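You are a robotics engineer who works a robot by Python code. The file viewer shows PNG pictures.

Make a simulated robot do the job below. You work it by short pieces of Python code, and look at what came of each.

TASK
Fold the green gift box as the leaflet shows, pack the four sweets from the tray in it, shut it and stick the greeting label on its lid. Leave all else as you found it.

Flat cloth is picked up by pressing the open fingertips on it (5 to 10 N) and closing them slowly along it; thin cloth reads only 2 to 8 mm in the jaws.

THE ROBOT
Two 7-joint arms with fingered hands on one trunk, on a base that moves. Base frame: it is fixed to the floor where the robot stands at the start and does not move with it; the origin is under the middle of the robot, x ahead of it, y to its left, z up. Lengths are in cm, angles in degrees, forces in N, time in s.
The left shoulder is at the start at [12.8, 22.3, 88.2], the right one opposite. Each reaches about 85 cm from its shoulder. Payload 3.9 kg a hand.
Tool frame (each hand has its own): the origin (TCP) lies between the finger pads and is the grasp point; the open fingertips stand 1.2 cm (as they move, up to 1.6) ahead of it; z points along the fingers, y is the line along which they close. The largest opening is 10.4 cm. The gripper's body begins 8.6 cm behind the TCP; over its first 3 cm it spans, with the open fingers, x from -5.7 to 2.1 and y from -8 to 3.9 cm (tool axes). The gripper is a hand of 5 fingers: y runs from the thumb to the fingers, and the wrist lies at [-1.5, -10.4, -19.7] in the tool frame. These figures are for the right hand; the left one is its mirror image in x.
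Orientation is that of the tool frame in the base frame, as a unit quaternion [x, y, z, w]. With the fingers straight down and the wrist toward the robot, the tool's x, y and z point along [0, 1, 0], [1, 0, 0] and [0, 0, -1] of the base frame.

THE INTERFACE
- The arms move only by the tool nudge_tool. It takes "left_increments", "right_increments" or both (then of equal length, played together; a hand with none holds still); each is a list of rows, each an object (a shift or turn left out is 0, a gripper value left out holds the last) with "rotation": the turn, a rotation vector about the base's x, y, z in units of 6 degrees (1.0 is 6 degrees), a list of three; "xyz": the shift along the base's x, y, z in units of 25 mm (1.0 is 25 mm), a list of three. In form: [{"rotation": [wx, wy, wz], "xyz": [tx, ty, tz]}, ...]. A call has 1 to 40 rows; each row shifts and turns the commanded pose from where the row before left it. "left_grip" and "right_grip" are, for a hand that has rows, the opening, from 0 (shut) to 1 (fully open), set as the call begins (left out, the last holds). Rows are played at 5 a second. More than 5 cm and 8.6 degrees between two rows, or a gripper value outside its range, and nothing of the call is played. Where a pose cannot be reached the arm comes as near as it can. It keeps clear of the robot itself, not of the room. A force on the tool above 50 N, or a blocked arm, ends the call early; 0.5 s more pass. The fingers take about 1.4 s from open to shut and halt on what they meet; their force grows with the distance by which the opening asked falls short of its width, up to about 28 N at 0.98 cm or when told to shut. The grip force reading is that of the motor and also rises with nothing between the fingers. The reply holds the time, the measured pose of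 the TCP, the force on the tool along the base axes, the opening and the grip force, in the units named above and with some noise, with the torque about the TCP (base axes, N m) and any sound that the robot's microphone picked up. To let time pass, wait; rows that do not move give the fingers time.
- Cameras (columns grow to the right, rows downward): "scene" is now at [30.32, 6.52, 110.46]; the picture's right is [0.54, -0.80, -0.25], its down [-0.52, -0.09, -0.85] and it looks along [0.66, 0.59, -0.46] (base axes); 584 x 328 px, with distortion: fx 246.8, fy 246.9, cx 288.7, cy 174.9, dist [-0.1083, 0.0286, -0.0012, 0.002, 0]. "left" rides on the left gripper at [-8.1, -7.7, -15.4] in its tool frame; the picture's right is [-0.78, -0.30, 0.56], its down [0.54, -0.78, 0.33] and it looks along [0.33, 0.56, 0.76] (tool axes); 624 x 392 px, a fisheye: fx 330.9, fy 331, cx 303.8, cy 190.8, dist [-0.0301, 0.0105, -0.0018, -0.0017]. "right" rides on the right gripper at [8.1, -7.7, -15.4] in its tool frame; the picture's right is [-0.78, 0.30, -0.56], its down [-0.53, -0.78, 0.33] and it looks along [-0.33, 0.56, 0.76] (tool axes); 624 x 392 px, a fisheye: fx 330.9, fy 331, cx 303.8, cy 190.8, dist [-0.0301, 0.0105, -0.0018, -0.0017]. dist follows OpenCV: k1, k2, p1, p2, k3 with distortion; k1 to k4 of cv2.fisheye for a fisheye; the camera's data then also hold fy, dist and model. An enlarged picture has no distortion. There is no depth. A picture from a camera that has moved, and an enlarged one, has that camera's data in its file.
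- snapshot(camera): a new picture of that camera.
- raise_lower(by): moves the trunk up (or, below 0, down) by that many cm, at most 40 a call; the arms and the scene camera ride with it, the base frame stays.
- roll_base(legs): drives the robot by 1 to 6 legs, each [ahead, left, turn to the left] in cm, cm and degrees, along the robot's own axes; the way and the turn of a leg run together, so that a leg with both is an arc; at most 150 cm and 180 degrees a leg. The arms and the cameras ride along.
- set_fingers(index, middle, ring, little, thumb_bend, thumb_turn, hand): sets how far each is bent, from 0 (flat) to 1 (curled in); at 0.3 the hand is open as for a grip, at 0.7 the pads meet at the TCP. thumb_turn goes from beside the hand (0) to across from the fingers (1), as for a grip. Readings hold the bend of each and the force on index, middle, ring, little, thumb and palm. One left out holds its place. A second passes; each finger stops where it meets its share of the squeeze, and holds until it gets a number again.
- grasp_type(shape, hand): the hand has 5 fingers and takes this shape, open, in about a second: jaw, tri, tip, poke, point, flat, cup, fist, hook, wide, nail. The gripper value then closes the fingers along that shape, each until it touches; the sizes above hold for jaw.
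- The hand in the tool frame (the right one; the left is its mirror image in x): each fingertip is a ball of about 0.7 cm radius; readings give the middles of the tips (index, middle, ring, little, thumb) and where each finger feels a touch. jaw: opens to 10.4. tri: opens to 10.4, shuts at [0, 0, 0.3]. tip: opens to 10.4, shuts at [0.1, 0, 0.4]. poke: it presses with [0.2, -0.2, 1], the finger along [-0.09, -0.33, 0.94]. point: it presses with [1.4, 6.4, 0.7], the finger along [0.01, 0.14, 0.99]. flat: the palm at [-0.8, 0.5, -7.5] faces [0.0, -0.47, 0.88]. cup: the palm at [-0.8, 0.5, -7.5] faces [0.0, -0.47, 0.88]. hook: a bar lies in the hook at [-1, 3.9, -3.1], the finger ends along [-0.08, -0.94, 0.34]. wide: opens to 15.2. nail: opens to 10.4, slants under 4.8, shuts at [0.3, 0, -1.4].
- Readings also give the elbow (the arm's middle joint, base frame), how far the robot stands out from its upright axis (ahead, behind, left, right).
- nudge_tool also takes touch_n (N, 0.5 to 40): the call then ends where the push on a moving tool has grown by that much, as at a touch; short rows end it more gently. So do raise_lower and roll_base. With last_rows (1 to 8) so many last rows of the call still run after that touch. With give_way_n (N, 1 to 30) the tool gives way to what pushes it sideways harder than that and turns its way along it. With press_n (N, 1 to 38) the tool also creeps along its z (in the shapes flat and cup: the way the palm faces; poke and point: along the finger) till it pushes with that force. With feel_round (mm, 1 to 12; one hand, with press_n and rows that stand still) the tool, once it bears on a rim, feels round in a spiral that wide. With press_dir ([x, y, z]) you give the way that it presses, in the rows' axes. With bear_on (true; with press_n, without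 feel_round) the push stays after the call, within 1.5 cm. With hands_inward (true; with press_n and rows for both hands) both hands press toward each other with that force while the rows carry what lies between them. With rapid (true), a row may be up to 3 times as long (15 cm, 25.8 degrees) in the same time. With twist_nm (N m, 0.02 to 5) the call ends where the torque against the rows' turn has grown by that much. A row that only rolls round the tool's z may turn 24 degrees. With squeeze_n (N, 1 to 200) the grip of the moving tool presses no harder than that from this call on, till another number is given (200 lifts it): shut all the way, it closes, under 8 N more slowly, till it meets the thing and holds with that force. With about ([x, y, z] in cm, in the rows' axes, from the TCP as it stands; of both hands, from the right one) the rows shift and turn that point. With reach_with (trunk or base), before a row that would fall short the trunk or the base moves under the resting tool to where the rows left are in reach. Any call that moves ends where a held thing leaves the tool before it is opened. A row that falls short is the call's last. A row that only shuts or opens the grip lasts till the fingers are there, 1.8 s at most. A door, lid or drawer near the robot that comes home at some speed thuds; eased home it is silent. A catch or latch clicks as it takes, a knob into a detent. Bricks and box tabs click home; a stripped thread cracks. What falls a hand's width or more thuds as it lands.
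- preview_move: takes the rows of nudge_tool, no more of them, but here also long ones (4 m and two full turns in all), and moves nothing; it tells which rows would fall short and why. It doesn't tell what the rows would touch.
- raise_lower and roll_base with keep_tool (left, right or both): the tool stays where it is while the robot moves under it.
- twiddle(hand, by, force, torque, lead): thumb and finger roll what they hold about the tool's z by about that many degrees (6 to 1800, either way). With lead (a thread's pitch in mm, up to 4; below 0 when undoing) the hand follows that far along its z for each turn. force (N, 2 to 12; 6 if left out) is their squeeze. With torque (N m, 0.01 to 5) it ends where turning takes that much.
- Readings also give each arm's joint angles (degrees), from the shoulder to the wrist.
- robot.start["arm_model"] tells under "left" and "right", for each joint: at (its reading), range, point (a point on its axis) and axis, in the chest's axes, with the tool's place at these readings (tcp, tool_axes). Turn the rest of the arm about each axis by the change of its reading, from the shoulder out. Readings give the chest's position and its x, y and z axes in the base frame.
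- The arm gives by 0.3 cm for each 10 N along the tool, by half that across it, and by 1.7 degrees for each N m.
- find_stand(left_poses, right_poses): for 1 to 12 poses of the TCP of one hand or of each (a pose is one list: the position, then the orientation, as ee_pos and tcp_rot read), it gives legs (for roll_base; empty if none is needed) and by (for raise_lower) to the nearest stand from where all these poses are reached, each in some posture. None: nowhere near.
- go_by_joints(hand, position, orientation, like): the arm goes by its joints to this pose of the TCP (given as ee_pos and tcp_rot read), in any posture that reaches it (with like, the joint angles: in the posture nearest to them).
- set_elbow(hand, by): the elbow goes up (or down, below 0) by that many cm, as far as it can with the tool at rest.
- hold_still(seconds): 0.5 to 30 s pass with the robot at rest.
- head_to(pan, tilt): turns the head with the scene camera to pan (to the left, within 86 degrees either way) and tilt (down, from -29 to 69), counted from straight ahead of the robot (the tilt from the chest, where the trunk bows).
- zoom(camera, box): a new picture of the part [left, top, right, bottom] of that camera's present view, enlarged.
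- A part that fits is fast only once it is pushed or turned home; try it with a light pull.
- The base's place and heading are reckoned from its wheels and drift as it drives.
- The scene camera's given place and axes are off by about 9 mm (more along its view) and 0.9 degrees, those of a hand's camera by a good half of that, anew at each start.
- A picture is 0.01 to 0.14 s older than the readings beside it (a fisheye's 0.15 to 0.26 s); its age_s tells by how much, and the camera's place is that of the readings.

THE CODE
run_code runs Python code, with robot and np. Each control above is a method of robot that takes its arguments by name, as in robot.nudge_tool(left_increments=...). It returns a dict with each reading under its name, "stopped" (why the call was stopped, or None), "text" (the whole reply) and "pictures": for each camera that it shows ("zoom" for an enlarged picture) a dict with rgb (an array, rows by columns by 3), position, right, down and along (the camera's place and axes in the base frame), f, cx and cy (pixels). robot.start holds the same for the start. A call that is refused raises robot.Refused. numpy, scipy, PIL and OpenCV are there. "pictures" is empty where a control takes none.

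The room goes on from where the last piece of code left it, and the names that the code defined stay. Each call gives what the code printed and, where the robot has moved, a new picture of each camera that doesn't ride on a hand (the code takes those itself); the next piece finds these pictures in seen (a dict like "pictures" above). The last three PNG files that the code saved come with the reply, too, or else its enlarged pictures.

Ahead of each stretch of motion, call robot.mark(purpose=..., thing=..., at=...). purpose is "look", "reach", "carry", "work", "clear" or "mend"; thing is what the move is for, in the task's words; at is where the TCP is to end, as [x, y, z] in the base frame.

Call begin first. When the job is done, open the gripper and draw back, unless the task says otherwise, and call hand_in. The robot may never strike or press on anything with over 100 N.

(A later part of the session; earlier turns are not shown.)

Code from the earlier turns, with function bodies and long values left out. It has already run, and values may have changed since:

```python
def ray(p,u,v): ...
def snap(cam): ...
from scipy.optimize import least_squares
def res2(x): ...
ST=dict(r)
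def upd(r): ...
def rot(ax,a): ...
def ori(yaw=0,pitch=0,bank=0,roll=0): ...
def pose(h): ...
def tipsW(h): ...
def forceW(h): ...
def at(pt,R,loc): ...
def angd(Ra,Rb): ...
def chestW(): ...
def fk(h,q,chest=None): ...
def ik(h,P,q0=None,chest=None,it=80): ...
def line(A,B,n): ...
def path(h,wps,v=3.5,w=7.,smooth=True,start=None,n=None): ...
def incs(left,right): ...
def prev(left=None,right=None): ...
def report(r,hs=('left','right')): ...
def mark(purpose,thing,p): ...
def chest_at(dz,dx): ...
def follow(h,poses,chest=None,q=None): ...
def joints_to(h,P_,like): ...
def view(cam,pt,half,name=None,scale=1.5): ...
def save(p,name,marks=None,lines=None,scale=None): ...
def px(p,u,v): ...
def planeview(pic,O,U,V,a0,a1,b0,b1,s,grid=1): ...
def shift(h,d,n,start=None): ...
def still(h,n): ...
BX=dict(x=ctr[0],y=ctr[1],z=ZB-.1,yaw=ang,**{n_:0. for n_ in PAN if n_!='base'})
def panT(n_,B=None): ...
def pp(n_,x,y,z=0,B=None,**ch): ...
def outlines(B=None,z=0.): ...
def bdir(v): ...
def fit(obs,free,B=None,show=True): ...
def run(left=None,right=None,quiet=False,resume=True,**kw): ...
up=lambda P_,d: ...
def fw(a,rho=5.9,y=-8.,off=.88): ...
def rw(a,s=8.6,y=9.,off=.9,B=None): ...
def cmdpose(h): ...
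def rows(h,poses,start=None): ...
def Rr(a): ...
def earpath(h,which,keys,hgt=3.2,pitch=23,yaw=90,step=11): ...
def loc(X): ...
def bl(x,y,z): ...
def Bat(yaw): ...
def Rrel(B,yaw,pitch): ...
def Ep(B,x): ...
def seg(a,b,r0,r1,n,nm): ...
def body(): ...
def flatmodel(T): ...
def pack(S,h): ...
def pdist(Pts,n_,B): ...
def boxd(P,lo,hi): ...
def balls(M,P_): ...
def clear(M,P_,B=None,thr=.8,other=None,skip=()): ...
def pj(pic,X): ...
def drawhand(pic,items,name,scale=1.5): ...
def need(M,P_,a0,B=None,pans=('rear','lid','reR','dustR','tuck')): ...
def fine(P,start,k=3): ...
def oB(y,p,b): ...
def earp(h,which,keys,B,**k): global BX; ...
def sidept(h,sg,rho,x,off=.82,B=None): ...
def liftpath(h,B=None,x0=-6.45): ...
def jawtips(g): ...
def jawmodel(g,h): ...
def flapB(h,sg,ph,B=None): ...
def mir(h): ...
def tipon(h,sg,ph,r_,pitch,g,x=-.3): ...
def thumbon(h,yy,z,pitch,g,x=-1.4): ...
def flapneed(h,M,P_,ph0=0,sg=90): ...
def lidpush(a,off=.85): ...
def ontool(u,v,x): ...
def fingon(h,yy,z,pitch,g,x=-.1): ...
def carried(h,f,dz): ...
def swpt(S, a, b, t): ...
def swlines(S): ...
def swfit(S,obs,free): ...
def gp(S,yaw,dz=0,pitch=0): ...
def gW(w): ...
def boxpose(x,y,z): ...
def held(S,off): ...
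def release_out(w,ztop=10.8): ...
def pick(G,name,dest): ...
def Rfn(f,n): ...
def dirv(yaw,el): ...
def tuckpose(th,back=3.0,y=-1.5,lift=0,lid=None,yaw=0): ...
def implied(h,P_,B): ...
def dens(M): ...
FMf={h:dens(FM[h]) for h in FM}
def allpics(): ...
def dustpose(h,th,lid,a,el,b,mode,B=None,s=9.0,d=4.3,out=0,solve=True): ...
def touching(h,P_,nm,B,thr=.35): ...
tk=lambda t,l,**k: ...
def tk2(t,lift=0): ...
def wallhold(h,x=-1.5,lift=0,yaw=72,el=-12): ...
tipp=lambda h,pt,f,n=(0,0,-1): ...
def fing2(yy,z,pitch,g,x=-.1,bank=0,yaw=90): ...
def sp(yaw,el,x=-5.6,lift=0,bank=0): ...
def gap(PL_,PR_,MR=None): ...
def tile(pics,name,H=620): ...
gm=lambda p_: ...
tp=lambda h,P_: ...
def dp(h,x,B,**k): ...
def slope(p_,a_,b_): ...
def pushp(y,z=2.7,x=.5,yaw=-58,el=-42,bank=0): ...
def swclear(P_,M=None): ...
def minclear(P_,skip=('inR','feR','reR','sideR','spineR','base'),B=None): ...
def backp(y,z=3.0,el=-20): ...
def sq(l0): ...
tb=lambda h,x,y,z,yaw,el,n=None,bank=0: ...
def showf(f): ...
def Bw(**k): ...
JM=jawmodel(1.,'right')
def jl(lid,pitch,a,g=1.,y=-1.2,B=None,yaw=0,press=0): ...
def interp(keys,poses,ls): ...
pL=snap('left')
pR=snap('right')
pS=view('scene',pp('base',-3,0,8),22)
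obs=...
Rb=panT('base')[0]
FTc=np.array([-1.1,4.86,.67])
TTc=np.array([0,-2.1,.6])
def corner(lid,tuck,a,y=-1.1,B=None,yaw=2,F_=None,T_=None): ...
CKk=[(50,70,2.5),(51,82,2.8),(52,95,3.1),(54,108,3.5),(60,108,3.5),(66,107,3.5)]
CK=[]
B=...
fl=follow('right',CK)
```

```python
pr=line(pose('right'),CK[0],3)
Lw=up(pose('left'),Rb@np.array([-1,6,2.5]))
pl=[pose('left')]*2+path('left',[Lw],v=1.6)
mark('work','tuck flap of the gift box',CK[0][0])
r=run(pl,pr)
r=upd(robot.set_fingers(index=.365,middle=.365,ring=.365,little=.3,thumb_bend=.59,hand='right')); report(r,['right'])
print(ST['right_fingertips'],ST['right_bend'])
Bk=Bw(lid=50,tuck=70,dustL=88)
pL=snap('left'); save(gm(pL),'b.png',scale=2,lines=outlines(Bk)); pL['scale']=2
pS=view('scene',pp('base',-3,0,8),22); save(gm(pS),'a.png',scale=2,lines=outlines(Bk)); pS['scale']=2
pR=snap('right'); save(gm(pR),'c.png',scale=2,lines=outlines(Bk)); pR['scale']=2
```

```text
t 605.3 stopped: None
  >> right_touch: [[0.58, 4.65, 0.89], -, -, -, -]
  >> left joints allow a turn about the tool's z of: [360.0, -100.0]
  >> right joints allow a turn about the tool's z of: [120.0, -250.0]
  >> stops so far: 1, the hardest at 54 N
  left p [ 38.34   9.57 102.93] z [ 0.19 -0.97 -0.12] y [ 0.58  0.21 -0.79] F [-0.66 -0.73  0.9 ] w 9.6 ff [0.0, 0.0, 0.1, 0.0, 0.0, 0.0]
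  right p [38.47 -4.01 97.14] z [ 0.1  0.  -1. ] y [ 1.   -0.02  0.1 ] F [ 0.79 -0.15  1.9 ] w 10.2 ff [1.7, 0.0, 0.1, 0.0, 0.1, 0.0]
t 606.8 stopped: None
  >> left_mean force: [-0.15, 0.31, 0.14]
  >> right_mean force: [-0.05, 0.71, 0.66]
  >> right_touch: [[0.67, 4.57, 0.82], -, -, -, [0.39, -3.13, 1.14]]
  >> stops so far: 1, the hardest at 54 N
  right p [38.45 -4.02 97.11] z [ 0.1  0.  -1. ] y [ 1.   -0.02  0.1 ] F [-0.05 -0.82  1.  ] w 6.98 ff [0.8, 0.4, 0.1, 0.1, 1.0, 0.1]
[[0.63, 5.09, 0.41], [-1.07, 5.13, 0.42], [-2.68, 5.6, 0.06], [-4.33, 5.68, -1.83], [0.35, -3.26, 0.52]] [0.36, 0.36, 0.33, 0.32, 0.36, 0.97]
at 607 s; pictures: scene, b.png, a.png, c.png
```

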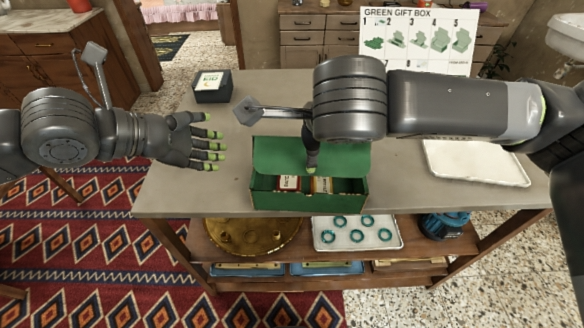

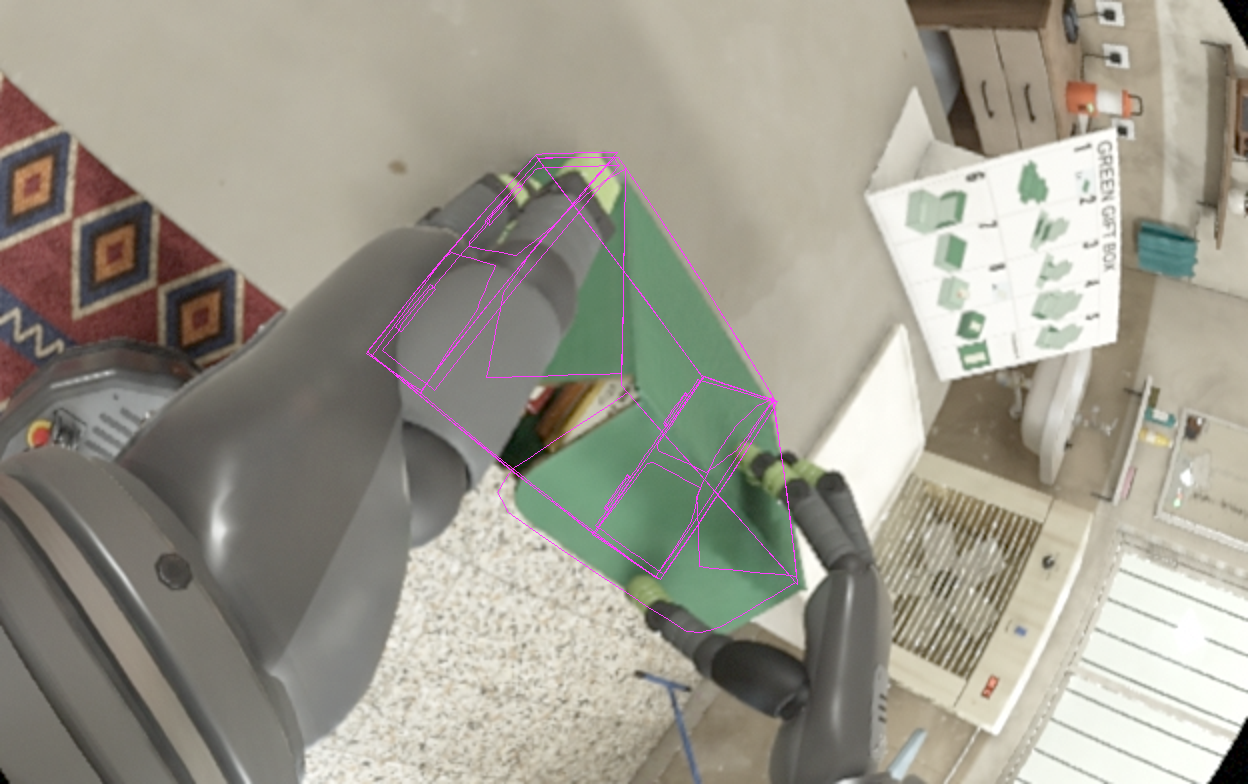

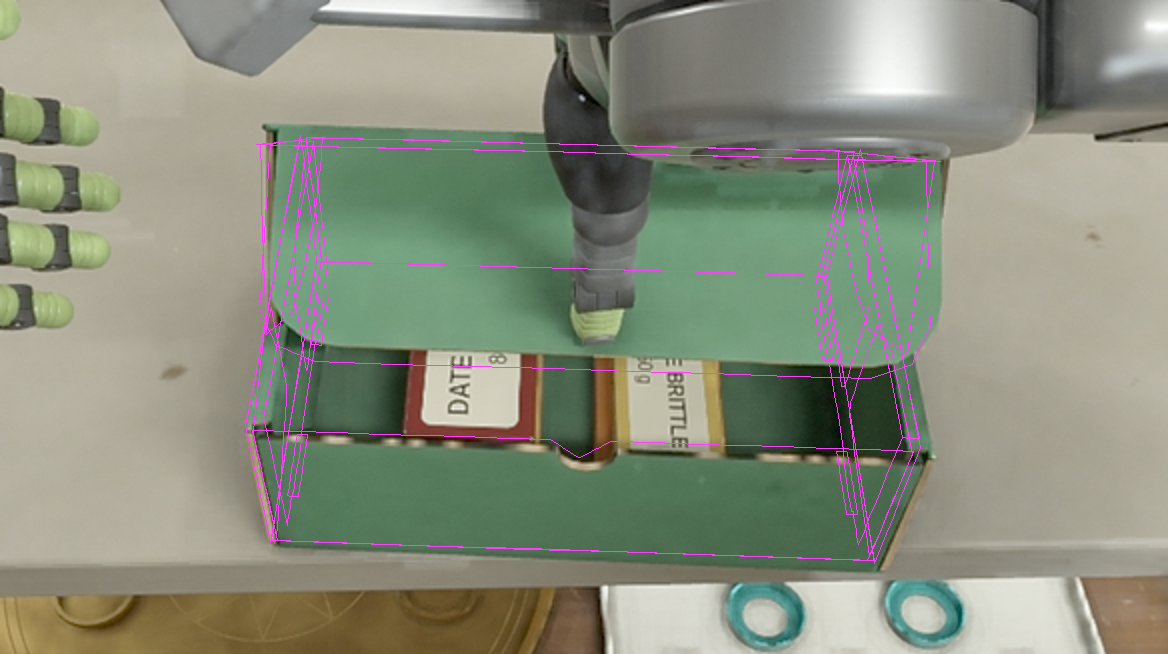

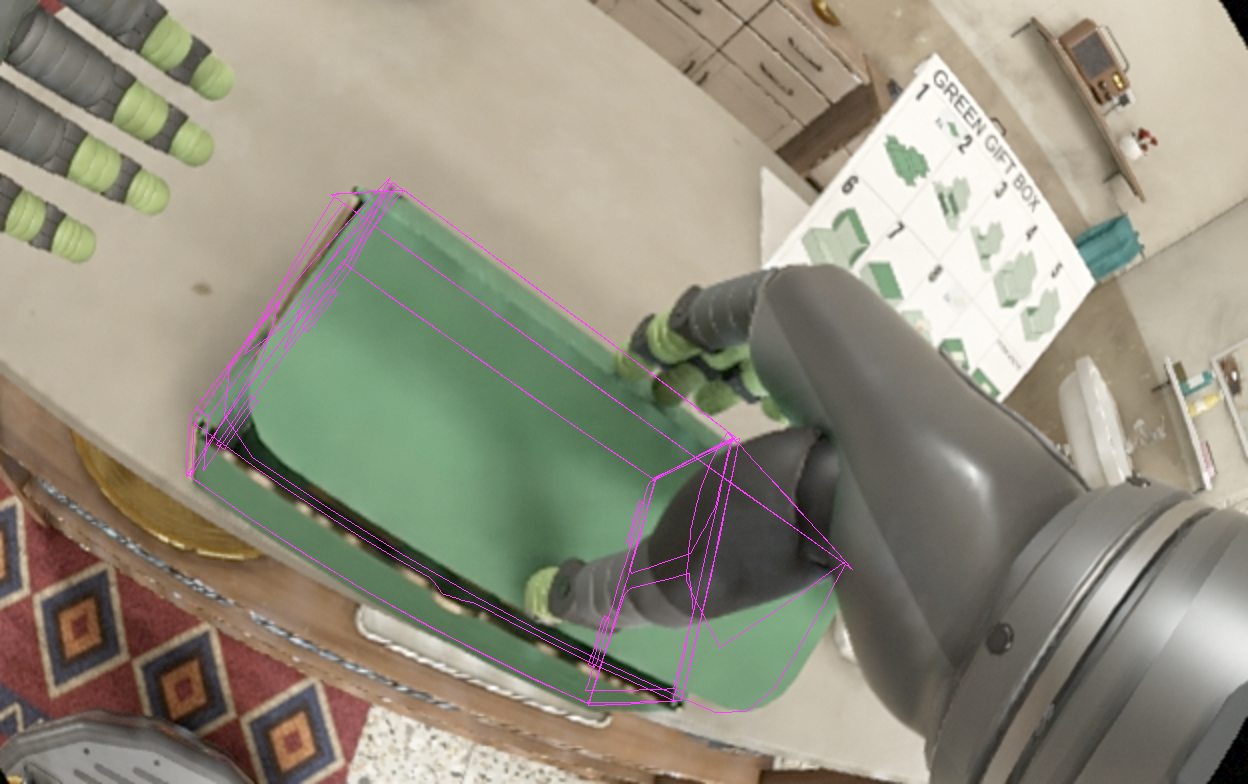

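```python
B=Bw(lid=47,tuck=70,dustL=88)
obs=[(px(pS,275,543),'base',-7.87,12.15),(px(pS,884,568),'base',-7.87,-12.15),(px(pS,251,433),'base',-7.87,12.15,7.75),(px(pS,933,459),'base',-7.87,-12.15,7.75),
(px(pS,264,127),'lid',30.9,11.15),(px(pS,330,346),'tuck',38.1,8.8),(px(pS,880,366),'tuck',38.1,-8.8),
(px(pL,806,586),'lid',30.9,-11.15),(px(pL,640,394),'lid',30.9,11.15),(px(pL,772,406),'base',7.87,-12.15,7.75),
(px(pR,355,189),'lid',30.9,11.15),(px(pR,198,424),'base',-7.87,12.15,7.75),(px(pR,193,480),'base',-7.87,12.15,0),(px(pR,682,705),'base',-7.87,-12.15,7.75)]
fit(obs,['x','y','yaw','rear','lid','tuck'],B=B)
BX.update(B); Rb=panT('base')[0]
def tipinfo():
    T=tipsW('right'); 
    for i,nm,pn in((0,'index','lid'),(1,'middle','lid'),(4,'thumb','tuck')):
        R_,t_=panT(pn); L_=(T[i]-t_)@R_; print(nm,np.round(loc(T[i]),1),'from crease',round(L_[0]-30.9,2),'off',round(L_[2],2))
tipinfo()
def corner2(lid,tuck,b,y=None,B=None,yaw=2,offs=(.82,.86)):
    F_=np.array(ST['right_fingertips'][1]); T_=np.array(ST['right_fingertips'][4])
    B=dict(B or BX); B['lid']=lid; B['tuck']=tuck; D=np.linalg.norm((F_-T_)[1:]); off=np.degrees(np.arctan2(T_[2]-F_[2],F_[1]-T_[1]))
    y=loc(tipsW('right')[4])[1] if y is None else y
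    T=pp('tuck',30.9+b,y,-offs[1],B); As=np.linspace(.5,9,341)
    Fs=np.array([pp('lid',30.9-a,y,-offs[0],B) for a in As]); i=np.abs(np.linalg.norm(Fs-T,axis=1)-D).argmin(); v=(Fs[i]-T)@panT('base',B)[0]
    pitch=np.degrees(np.arctan2(v[2],v[0]))-off
    return at(T,ori(B['yaw']+yaw,pitch),T_),pitch,As[i]
for lid,tuck,b in [(47,72,5.8),(48,82,5.8),(50,95,5.8),(52,108,5.8),(60,108,5.8),(66,107,5.8)]:
    P_,pi,a=corner2(lid,tuck,b); B=Bw(lid=lid,tuck=tuck)
    print(lid,tuck,round(pi,1),round(a,1),np.round(P_[0],1),'tip',np.round(loc(pp('tuck',38.1,0,0,B)),1),'thumb',np.round(loc(P_[0]+P_[1]@ST['right_fingertips'][4]),1))
```

```text
{'x': 44.6, 'y': -4.55, 'yaw': -3.34, 'rear': 89.79, 'lid': 47.54, 'tuck': 76.65} res [0.16 0.03 0.17 0.23 0.07 0.13 0.02 0.12 0.17 0.34 0.18 0.08 0.16 0.1 ]
index [-1.1  1.  17. ] from crease -2.31 off -0.62
middle [-1.  -0.7 17. ] from crease -2.4 off -0.69
thumb [-9.4  0.4 16.1] from crease 6.37 off -1.61
47 72 2.7 3.1 [39.1 -4.1 97.1] tip [-9.6  0.  14.8] thumb [-8.8  0.4 16.3]
48 82 7.6 3.6 [39.3 -4.1 96.2] tip [-9.   0.  13.5] thumb [-8.4  0.4 15.1]
50 95 12.1 4.7 [39.9 -4.1 94.8] tip [-7.9 -0.  11.8] thumb [-7.8  0.4 13.5]
52 108 13.3 6.1 [40.7 -4.2 93.6] tip [-6.6  0.  10.5] thumb [-6.9  0.4 12.1]
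60 108 21.3 6.1 [40.1 -4.1 91.9] tip [-6.8 -0.   8.5] thumb [-7.4  0.4 10. ]
66 107 27.5 6.0 [39.6 -4.1 90.6] tip [-7.  -0.   6.9] thumb [-7.6  0.4  8.4]
at 607 s; pictures: none, as the robot has not moved
```

```python
K2=[(48.5,81,6.0),(50,94,5.8),(52.5,107,5.7)]
CK=[corner2(*k)[0] for k in K2]
pr=path('right',CK,v=.7,w=3); print(len(pr))
mark('work','tuck flap of the gift box',CK[-1][0])
r=run(None,pr,touch_n=8)
print(ST['right_fingertips'],ST['right_bend'])
Bk=Bw(lid=52.5,tuck=107)
pL=snap('left'); save(gm(pL),'b.png',scale=2,lines=outlines(Bk)); pL['scale']=2
pS=view('scene',pp('base',-3,0,8),22); save(gm(pS),'a.png',scale=2,lines=outlines(Bk)); pS['scale']=2
pR=snap('right'); save(gm(pR),'c.png',scale=2,lines=outlines(Bk)); pR['scale']=2
```

```text
8
t 609.3 stopped: None
  >> right_touch: [[0.75, 4.88, 0.78], [-1.01, 4.98, 0.83], -, -, [0.47, -2.23, 0.85]]
  >> right joints allow a turn about the tool's z of: [80.0, -250.0]
  >> stops so far: 1, the hardest at 54 N
  right p [40.73 -4.13 93.55] z [ 0.23 -0.01 -0.97] y [ 0.97 -0.03  0.23] F [-1.22  1.44  3.3 ] w 6.53 ff [1.3, 2.0, 0.1, 0.0, 2.9, 0.0]
[[0.7, 5.38, 0.44], [-0.98, 5.36, 0.47], [-2.68, 5.18, 0.1], [-4.33, 5.68, -1.83], [0.48, -2.68, 0.47]] [0.35, 0.35, 0.35, 0.31, 0.4, 0.97]
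at 609 s; pictures: scene, b.png, a.png, c.png
```

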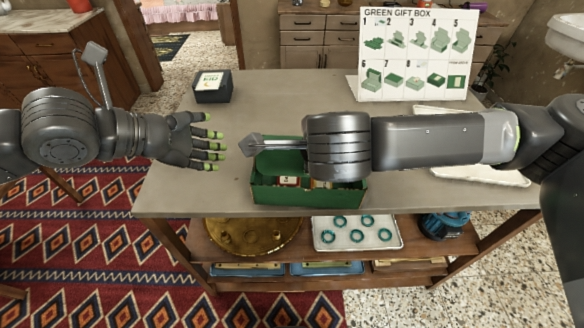

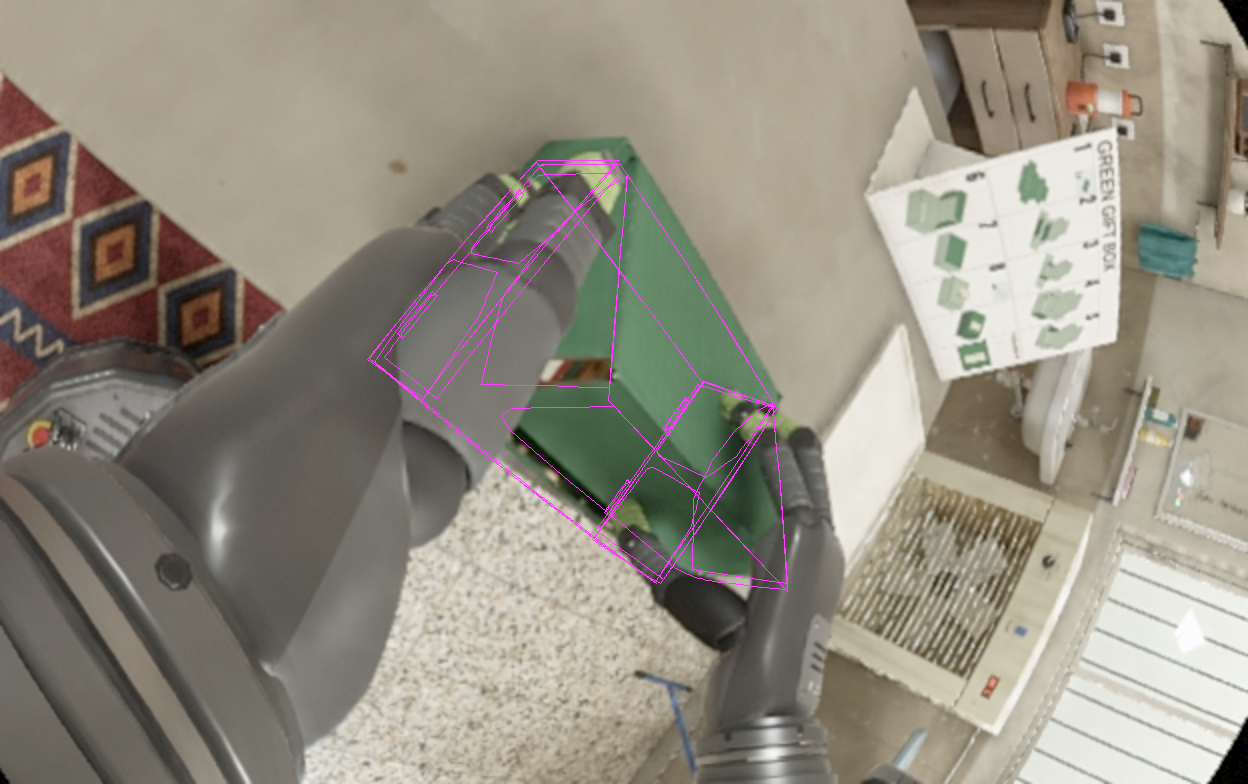

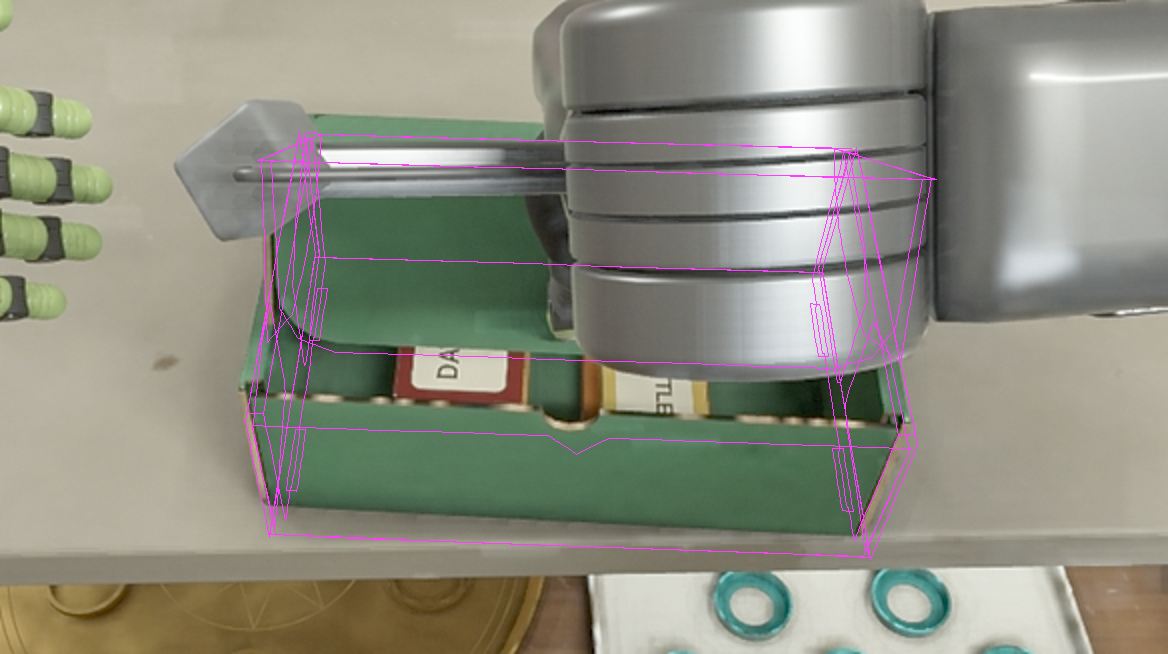

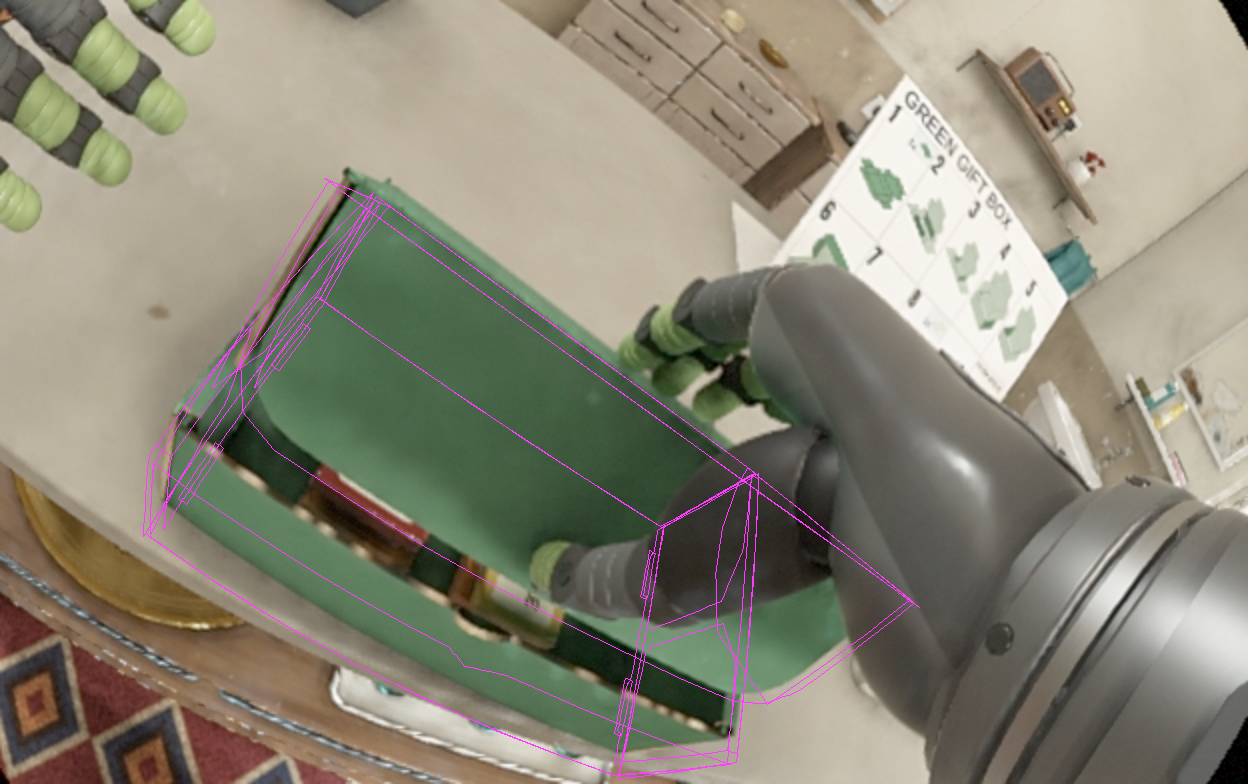

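```python
pZ=view('left',pp('base',-4,6,12),10); save(gm(pZ),'a.png',scale=1.5); pZ['scale']=1.5
save(gm(pL),'b.png',scale=2); save(gm(pR),'c.png',scale=2)
```

```text
at 609 s; pictures: a.png, b.png, c.png
```

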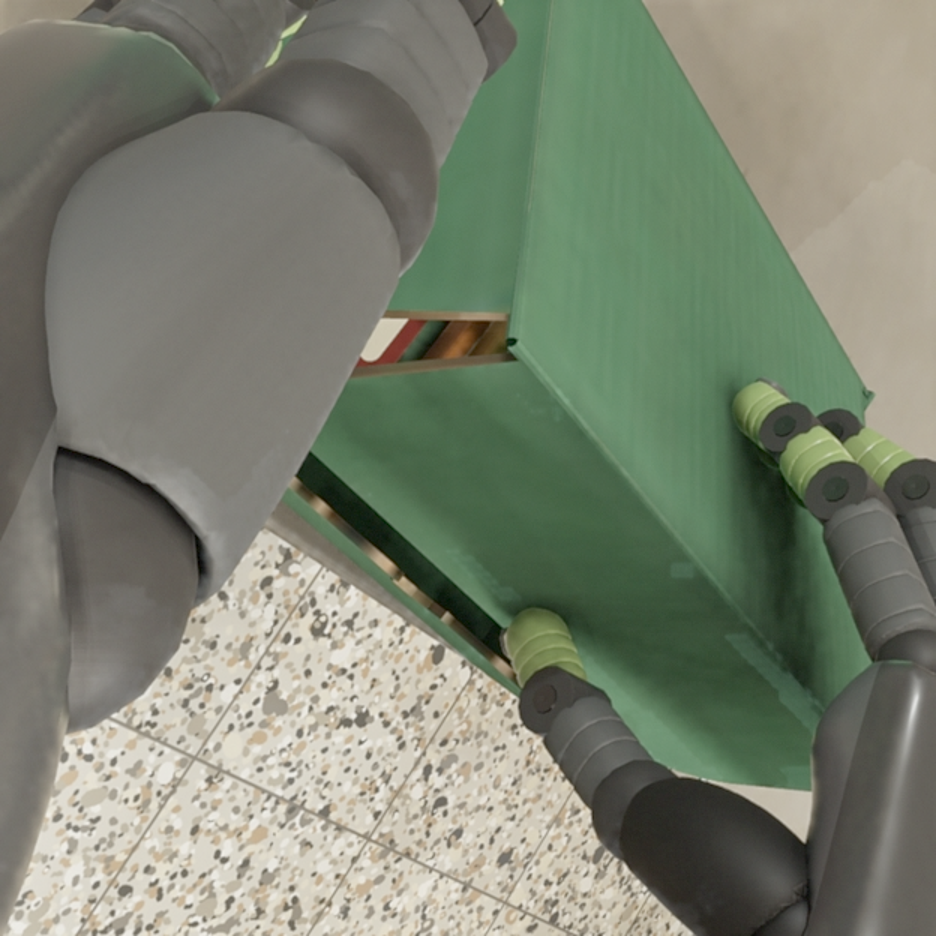

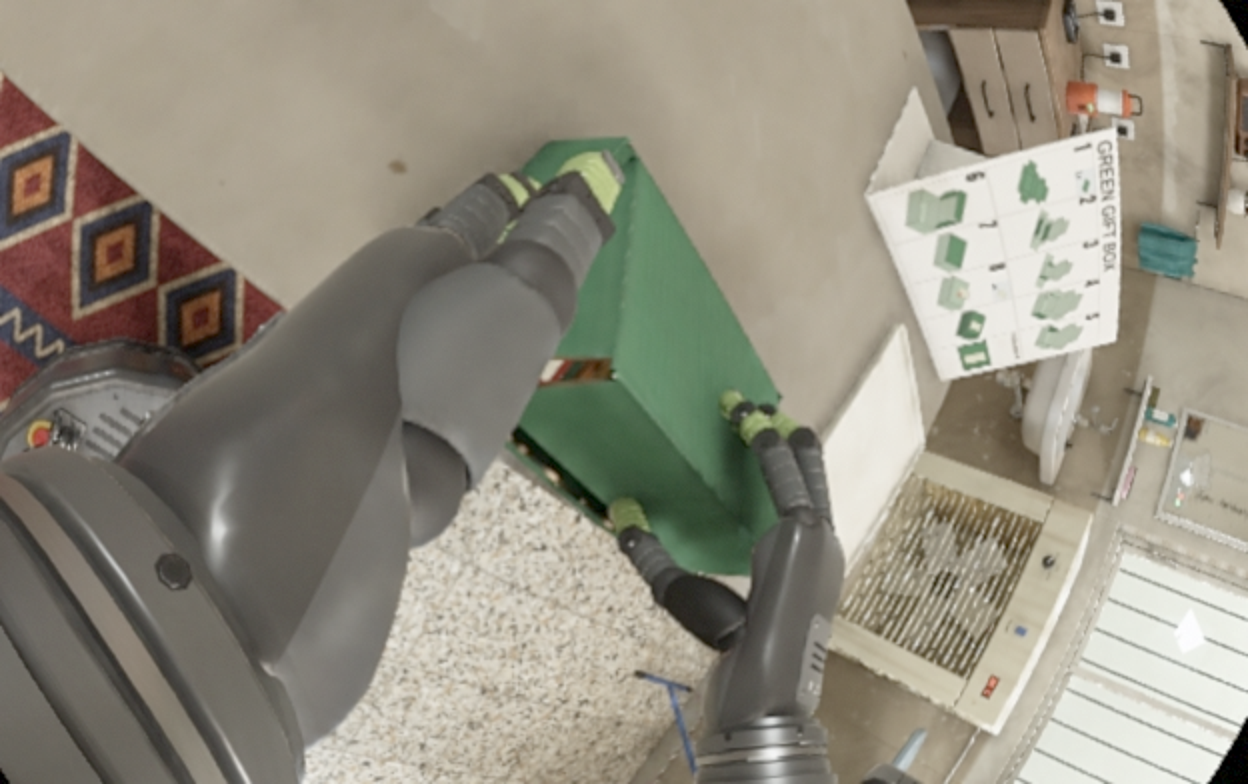

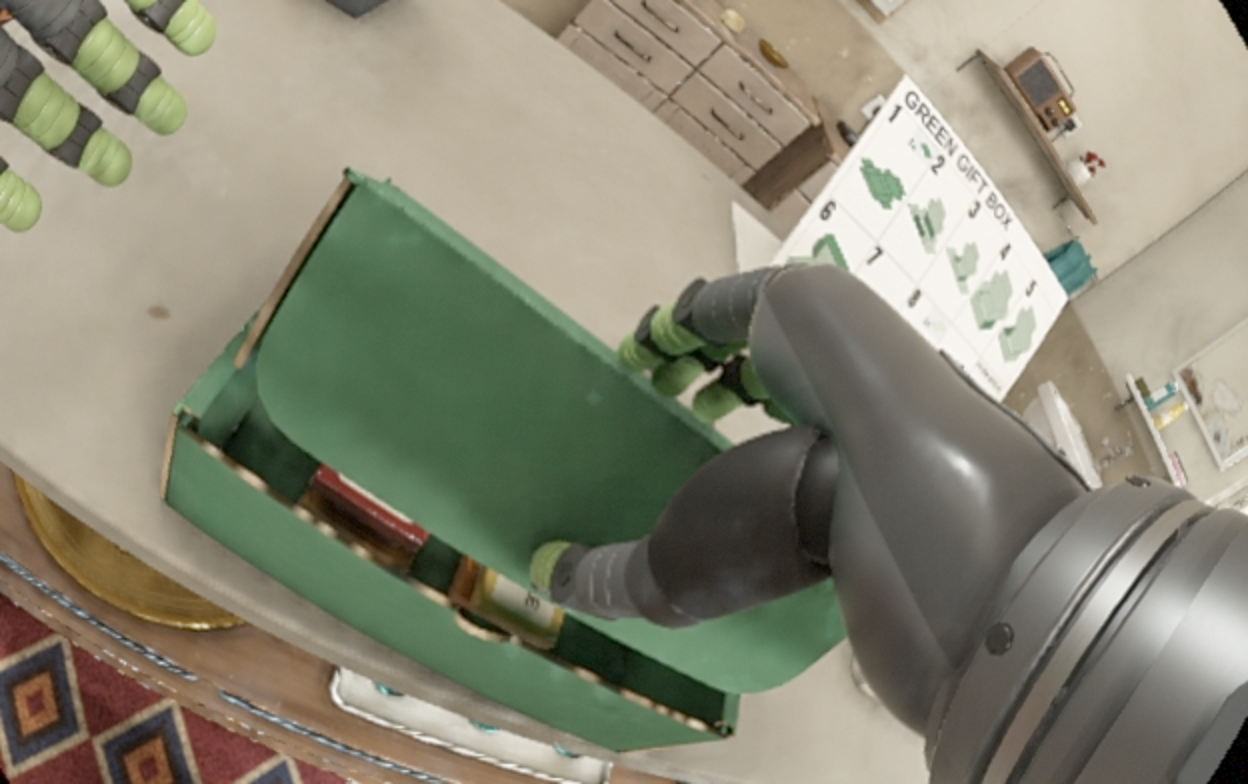

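```python
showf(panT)
def fit2(obs,edges,free,B,show=True):
    def f(x):
        Bn=dict(B,**dict(zip(free,x))); out=[]
        for (pic,u,v),n_,*xy in obs:
            X=pp(n_,*xy,B=Bn); o,d=ray(pic,u,v); out+=list((X-o)-d*((X-o)@d))
        for (pic,u,v),n_,a,b in edges:
            A=pp(n_,*a,B=Bn); Bb=pp(n_,*b,B=Bn); o,d=ray(pic,u,v); n=np.cross(d,Bb-A); n/=np.linalg.norm(n); out+=[(A-o)@n,0,0]
        return np.array(out)
    s=least_squares(f,[B[k] for k in free]); B.update(dict(zip(free,map(float,s.x))))
    if show: print({k:round(B[k],2) for k in free},'res',np.round(np.linalg.norm(s.fun.reshape(-1,3),axis=1),2))
B=Bw(lid=53,tuck=98,x=46.2)
obs=[(px(pS,264,503),'base',-7.87,12.15),(px(pS,860,535),'base',-7.87,-12.15),(px(pS,241,387),'base',-7.87,12.15,7.75),(px(pS,908,422),'base',-7.87,-12.15,7.75),
(px(pL,626,138),'base',7.87,12.15,7.75),(px(pL,550,141),'base',7.87,12.15,0),(px(pZ,512,342),'lid',30.9,11.15),(px(pZ,873,394),'base',7.87,-12.15,7.75),
(px(pR,348,171),'lid',30.9,11.15),(px(pR,176,410),'base',-7.87,12.15,7.75),(px(pR,165,498),'base',-7.87,12.15,0),(px(pR,733,734),'base',-7.87,-12.15,7.75),(px(pR,617,751),'base',-7.87,-12.15,0),(px(pR,240,366),'dustL',27.9,17.95)]
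TE=('tuck',(38.1,8.8),(38.1,-8.8))
edges=[(px(pS,360,343),*TE),(px(pS,520,351),*TE),(px(pR,350,478),*TE),(px(pR,500,572),*TE),(px(pR,660,659),*TE),(px(pZ,320,456),*TE),(px(pZ,490,610),*TE),(px(pZ,370,372),'tuck',(30.9,10.7),(36.4,10.7)),(px(pZ,780,787),'tuck',(30.9,-10.7),(36.4,-10.7))]
fit2(obs,edges,['x','y','yaw','rear','lid','tuck','dustL'],B)
B2=dict(B); fit2(obs,edges,['x','y','yaw','rear','lid','tuck','dustL','tip','z'],B2)
BX.update(B); Rb=panT('base')[0]; tipinfo()
print('tip',np.round(loc(pp('tuck',38.1,0)),2))
save(gm(pZ),'a.png',scale=1.5,lines=outlines(B))
```

```text
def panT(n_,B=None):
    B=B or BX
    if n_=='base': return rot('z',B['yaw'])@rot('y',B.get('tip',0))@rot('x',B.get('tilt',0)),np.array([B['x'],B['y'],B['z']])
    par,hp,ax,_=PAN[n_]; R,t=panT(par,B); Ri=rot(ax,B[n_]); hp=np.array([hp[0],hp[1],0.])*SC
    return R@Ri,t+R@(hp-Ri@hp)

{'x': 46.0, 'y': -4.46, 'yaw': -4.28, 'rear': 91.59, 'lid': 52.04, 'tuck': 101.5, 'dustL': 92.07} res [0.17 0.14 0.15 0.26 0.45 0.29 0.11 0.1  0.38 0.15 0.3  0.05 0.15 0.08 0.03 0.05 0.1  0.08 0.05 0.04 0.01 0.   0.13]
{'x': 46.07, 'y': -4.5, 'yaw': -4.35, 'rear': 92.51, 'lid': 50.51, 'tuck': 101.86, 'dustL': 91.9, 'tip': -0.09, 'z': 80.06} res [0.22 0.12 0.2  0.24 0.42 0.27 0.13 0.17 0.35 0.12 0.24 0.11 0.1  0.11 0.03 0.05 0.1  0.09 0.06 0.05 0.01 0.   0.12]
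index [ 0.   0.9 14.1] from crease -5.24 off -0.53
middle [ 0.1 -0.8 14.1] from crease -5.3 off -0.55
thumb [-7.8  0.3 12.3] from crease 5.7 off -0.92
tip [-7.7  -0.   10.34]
at 609 s; pictures: a.png
```

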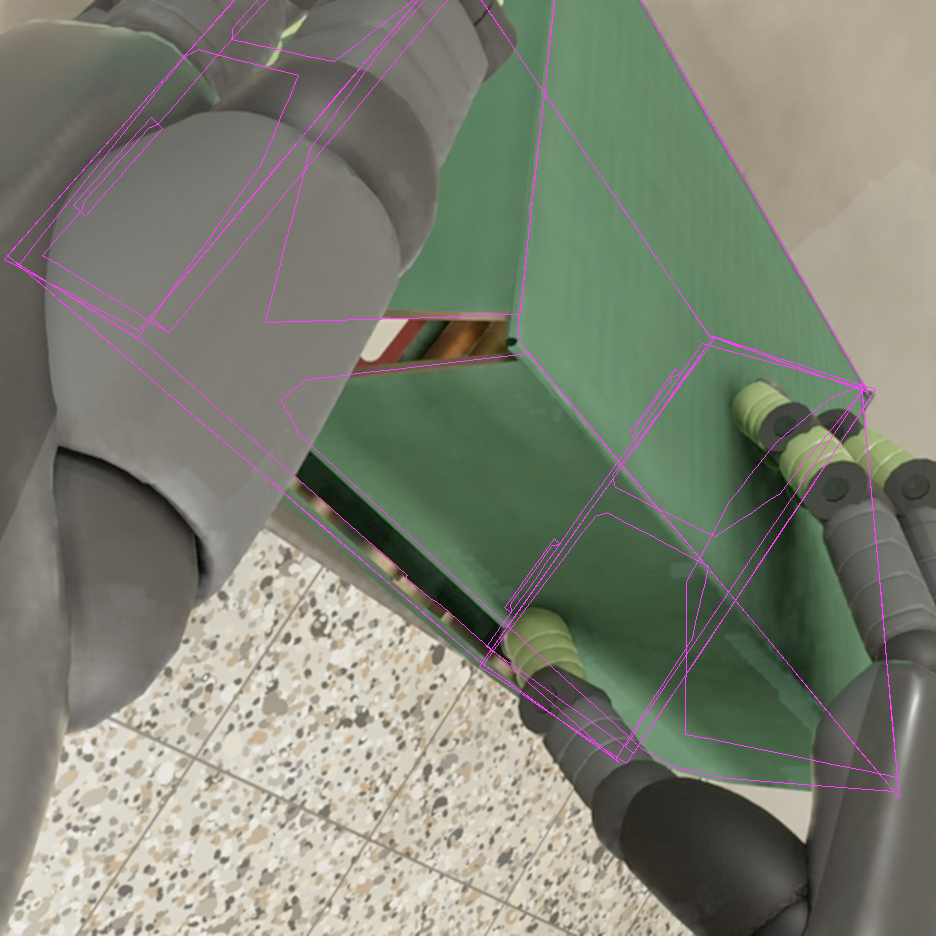

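```python
mark('work','tuck flap of the gift box',pose('right')[0])
r=upd(robot.set_fingers(thumb_bend=.69,hand='right')); report(r,['right'])
print(ST['right_fingertips'],ST['right_bend'])
Bk=Bw(tuck=108)
pZ=view('left',pp('base',-4,6,12),10); save(gm(pZ),'a.png',scale=1.5,lines=outlines(Bk)); pZ['scale']=1.5
pS=view('scene',pp('base',-3,0,8),22); save(gm(pS),'b.png',scale=2,lines=outlines(Bk)); pS['scale']=2
pR=snap('right'); save(gm(pR),'c.png',scale=2,lines=outlines(Bk)); pR['scale']=2
```

```text
t 610.3 stopped: None
  >> left_mean force: [0.12, 0.21, -0.05]
  >> right_mean force: [-1.75, -1.15, 2.52]
  >> right_touch: [[0.59, 4.68, 0.82], [-1.22, 4.58, 0.73], -, -, [0.47, -2.86, 0.79]]
  >> stops so far: 1, the hardest at 54 N
  right p [40.78 -4.11 93.61] z [ 0.22 -0.01 -0.97] y [ 0.97 -0.03  0.22] F [-0.31  1.99  2.3 ] w 7.04 ff [1.4, 0.7, 0.0, 0.0, 1.6, 0.0]
[[0.59, 5.12, 0.41], [-1.2, 5.08, 0.41], [-2.68, 5.18, 0.1], [-4.33, 5.68, -1.83], [0.47, -3.39, 0.4]] [0.36, 0.36, 0.35, 0.31, 0.46, 0.97]
at 610 s; pictures: scene, a.png, b.png, c.png
```

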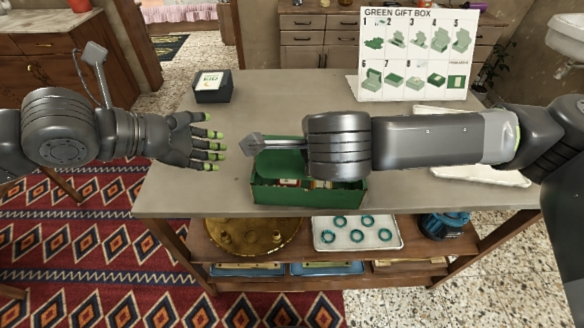

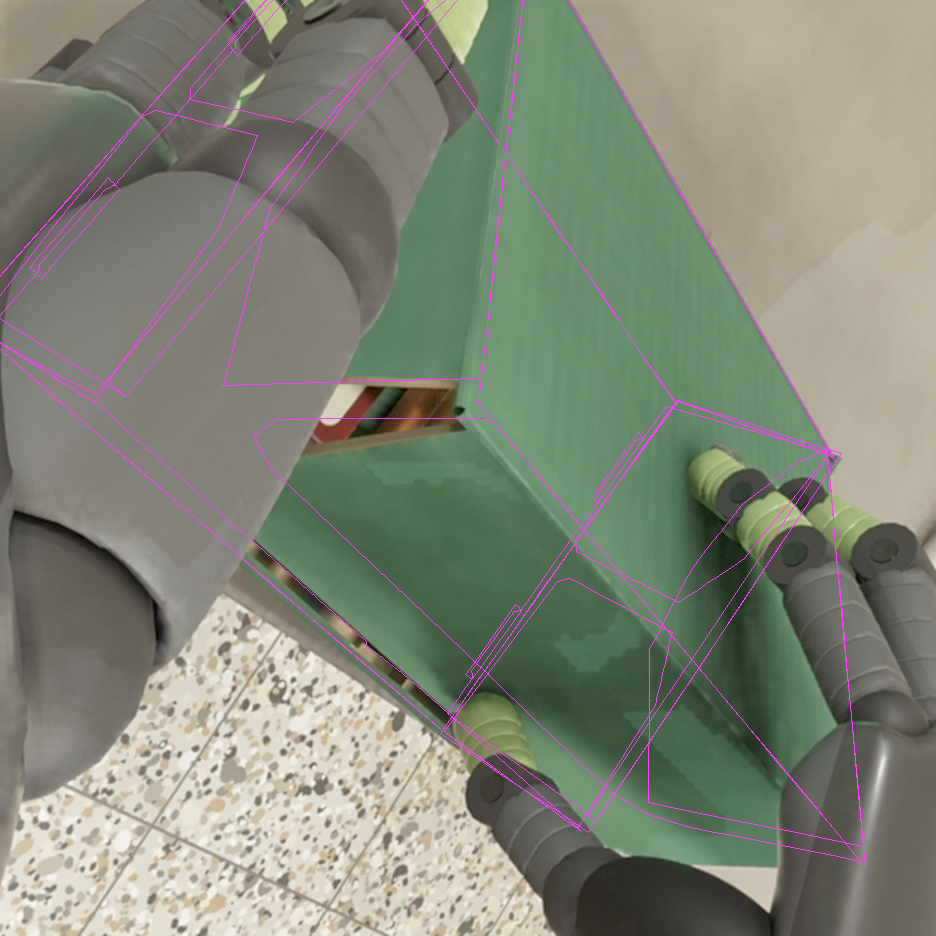

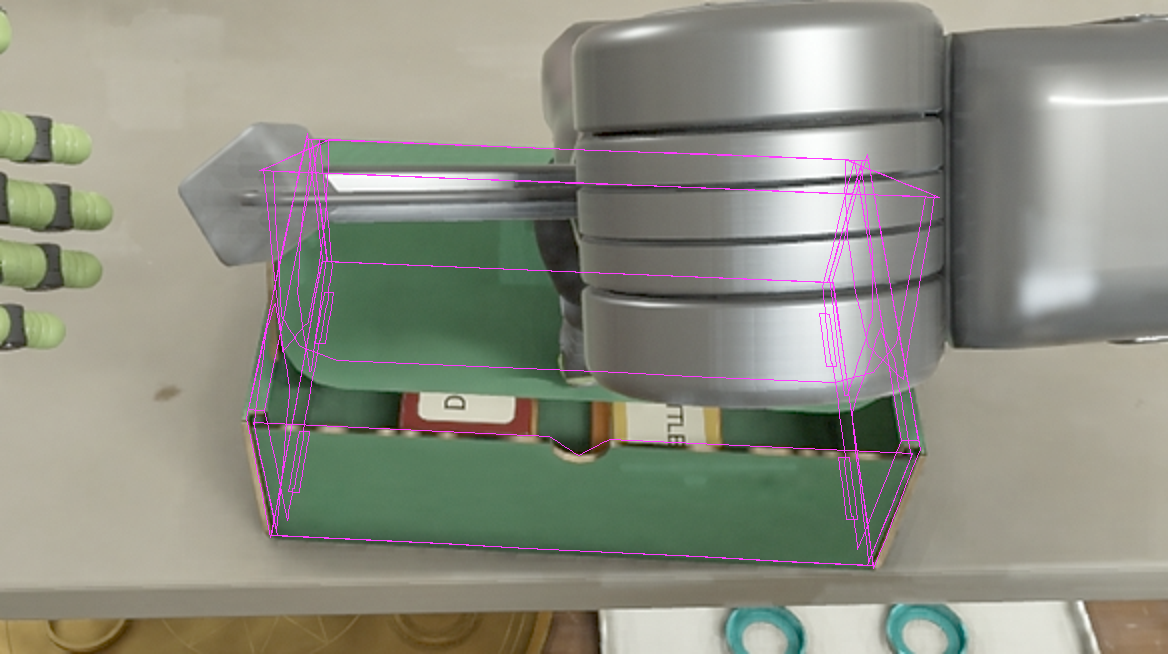

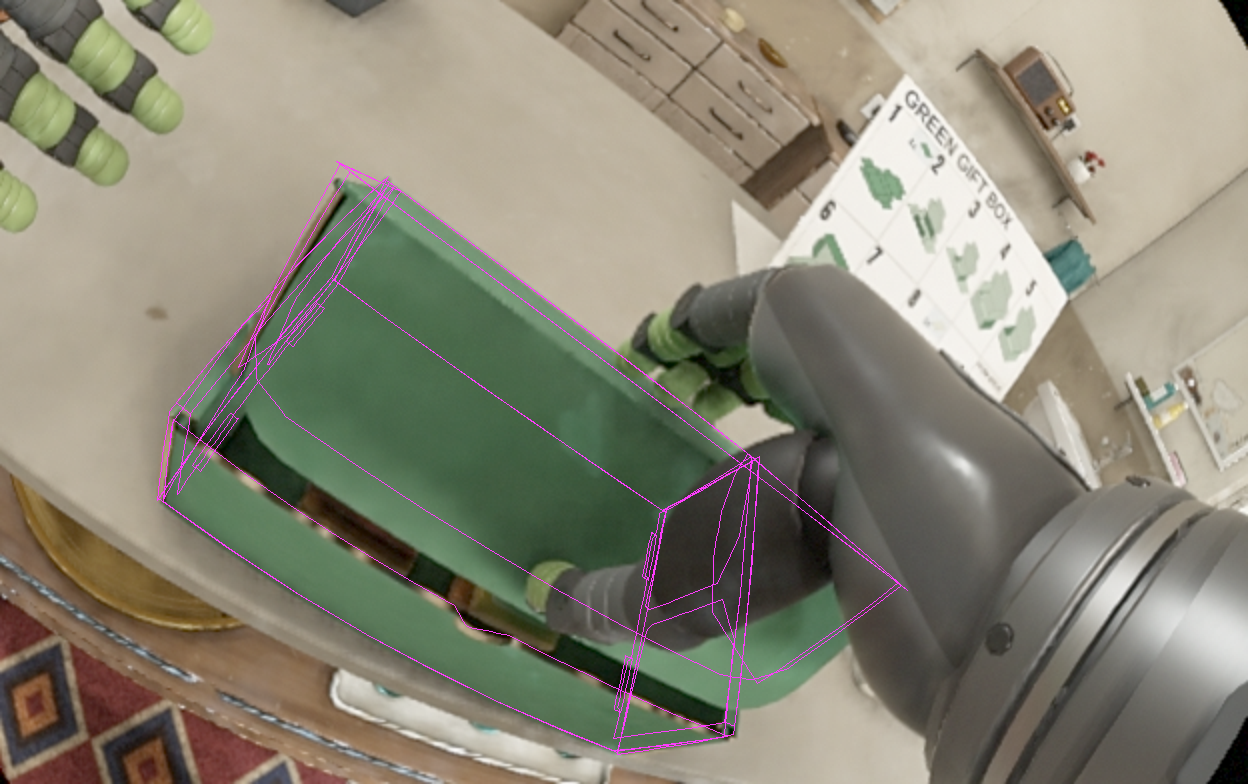

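```python
r=run(None,still('right',5),squeeze_n=14)
print(ST['right_fingertips'],ST['right_bend'])
pZ=view('left',pp('base',-4,6,12),10); save(gm(pZ),'a.png',scale=1.5,lines=outlines(Bk)); pZ['scale']=1.5
pR=snap('right'); save(gm(pR),'c.png',scale=2,lines=outlines(Bk)); pR['scale']=2
```

```text
t 611.3 stopped: None
  >> left_mean force: [-0.17, -0.04, 0.13]
  >> right_mean force: [-1.21, -1.1, 1.77]
  >> right_touch: [[0.46, 4.75, 0.8], -, -, -, [0.33, -3.24, 0.7]]
  >> right joints allow a turn about the tool's z of: [80.0, -250.0]
  >> stops so far: 1, the hardest at 54 N
  right p [40.78 -4.16 93.59] z [ 0.22 -0.01 -0.97] y [ 0.97 -0.03  0.22] F [0.34 0.73 2.4 ] w 7.28 ff [0.9, 0.3, 0.0, 0.0, 1.5, 0.0]
[[0.48, 5.07, 0.34], [-0.89, 5.21, 0.39], [-2.68, 5.18, 0.1], [-4.33, 5.68, -1.83], [0.43, -3.58, 0.2]] [0.36, 0.35, 0.35, 0.31, 0.5, 0.97]
at 611 s; pictures: scene, a.png, c.png
```

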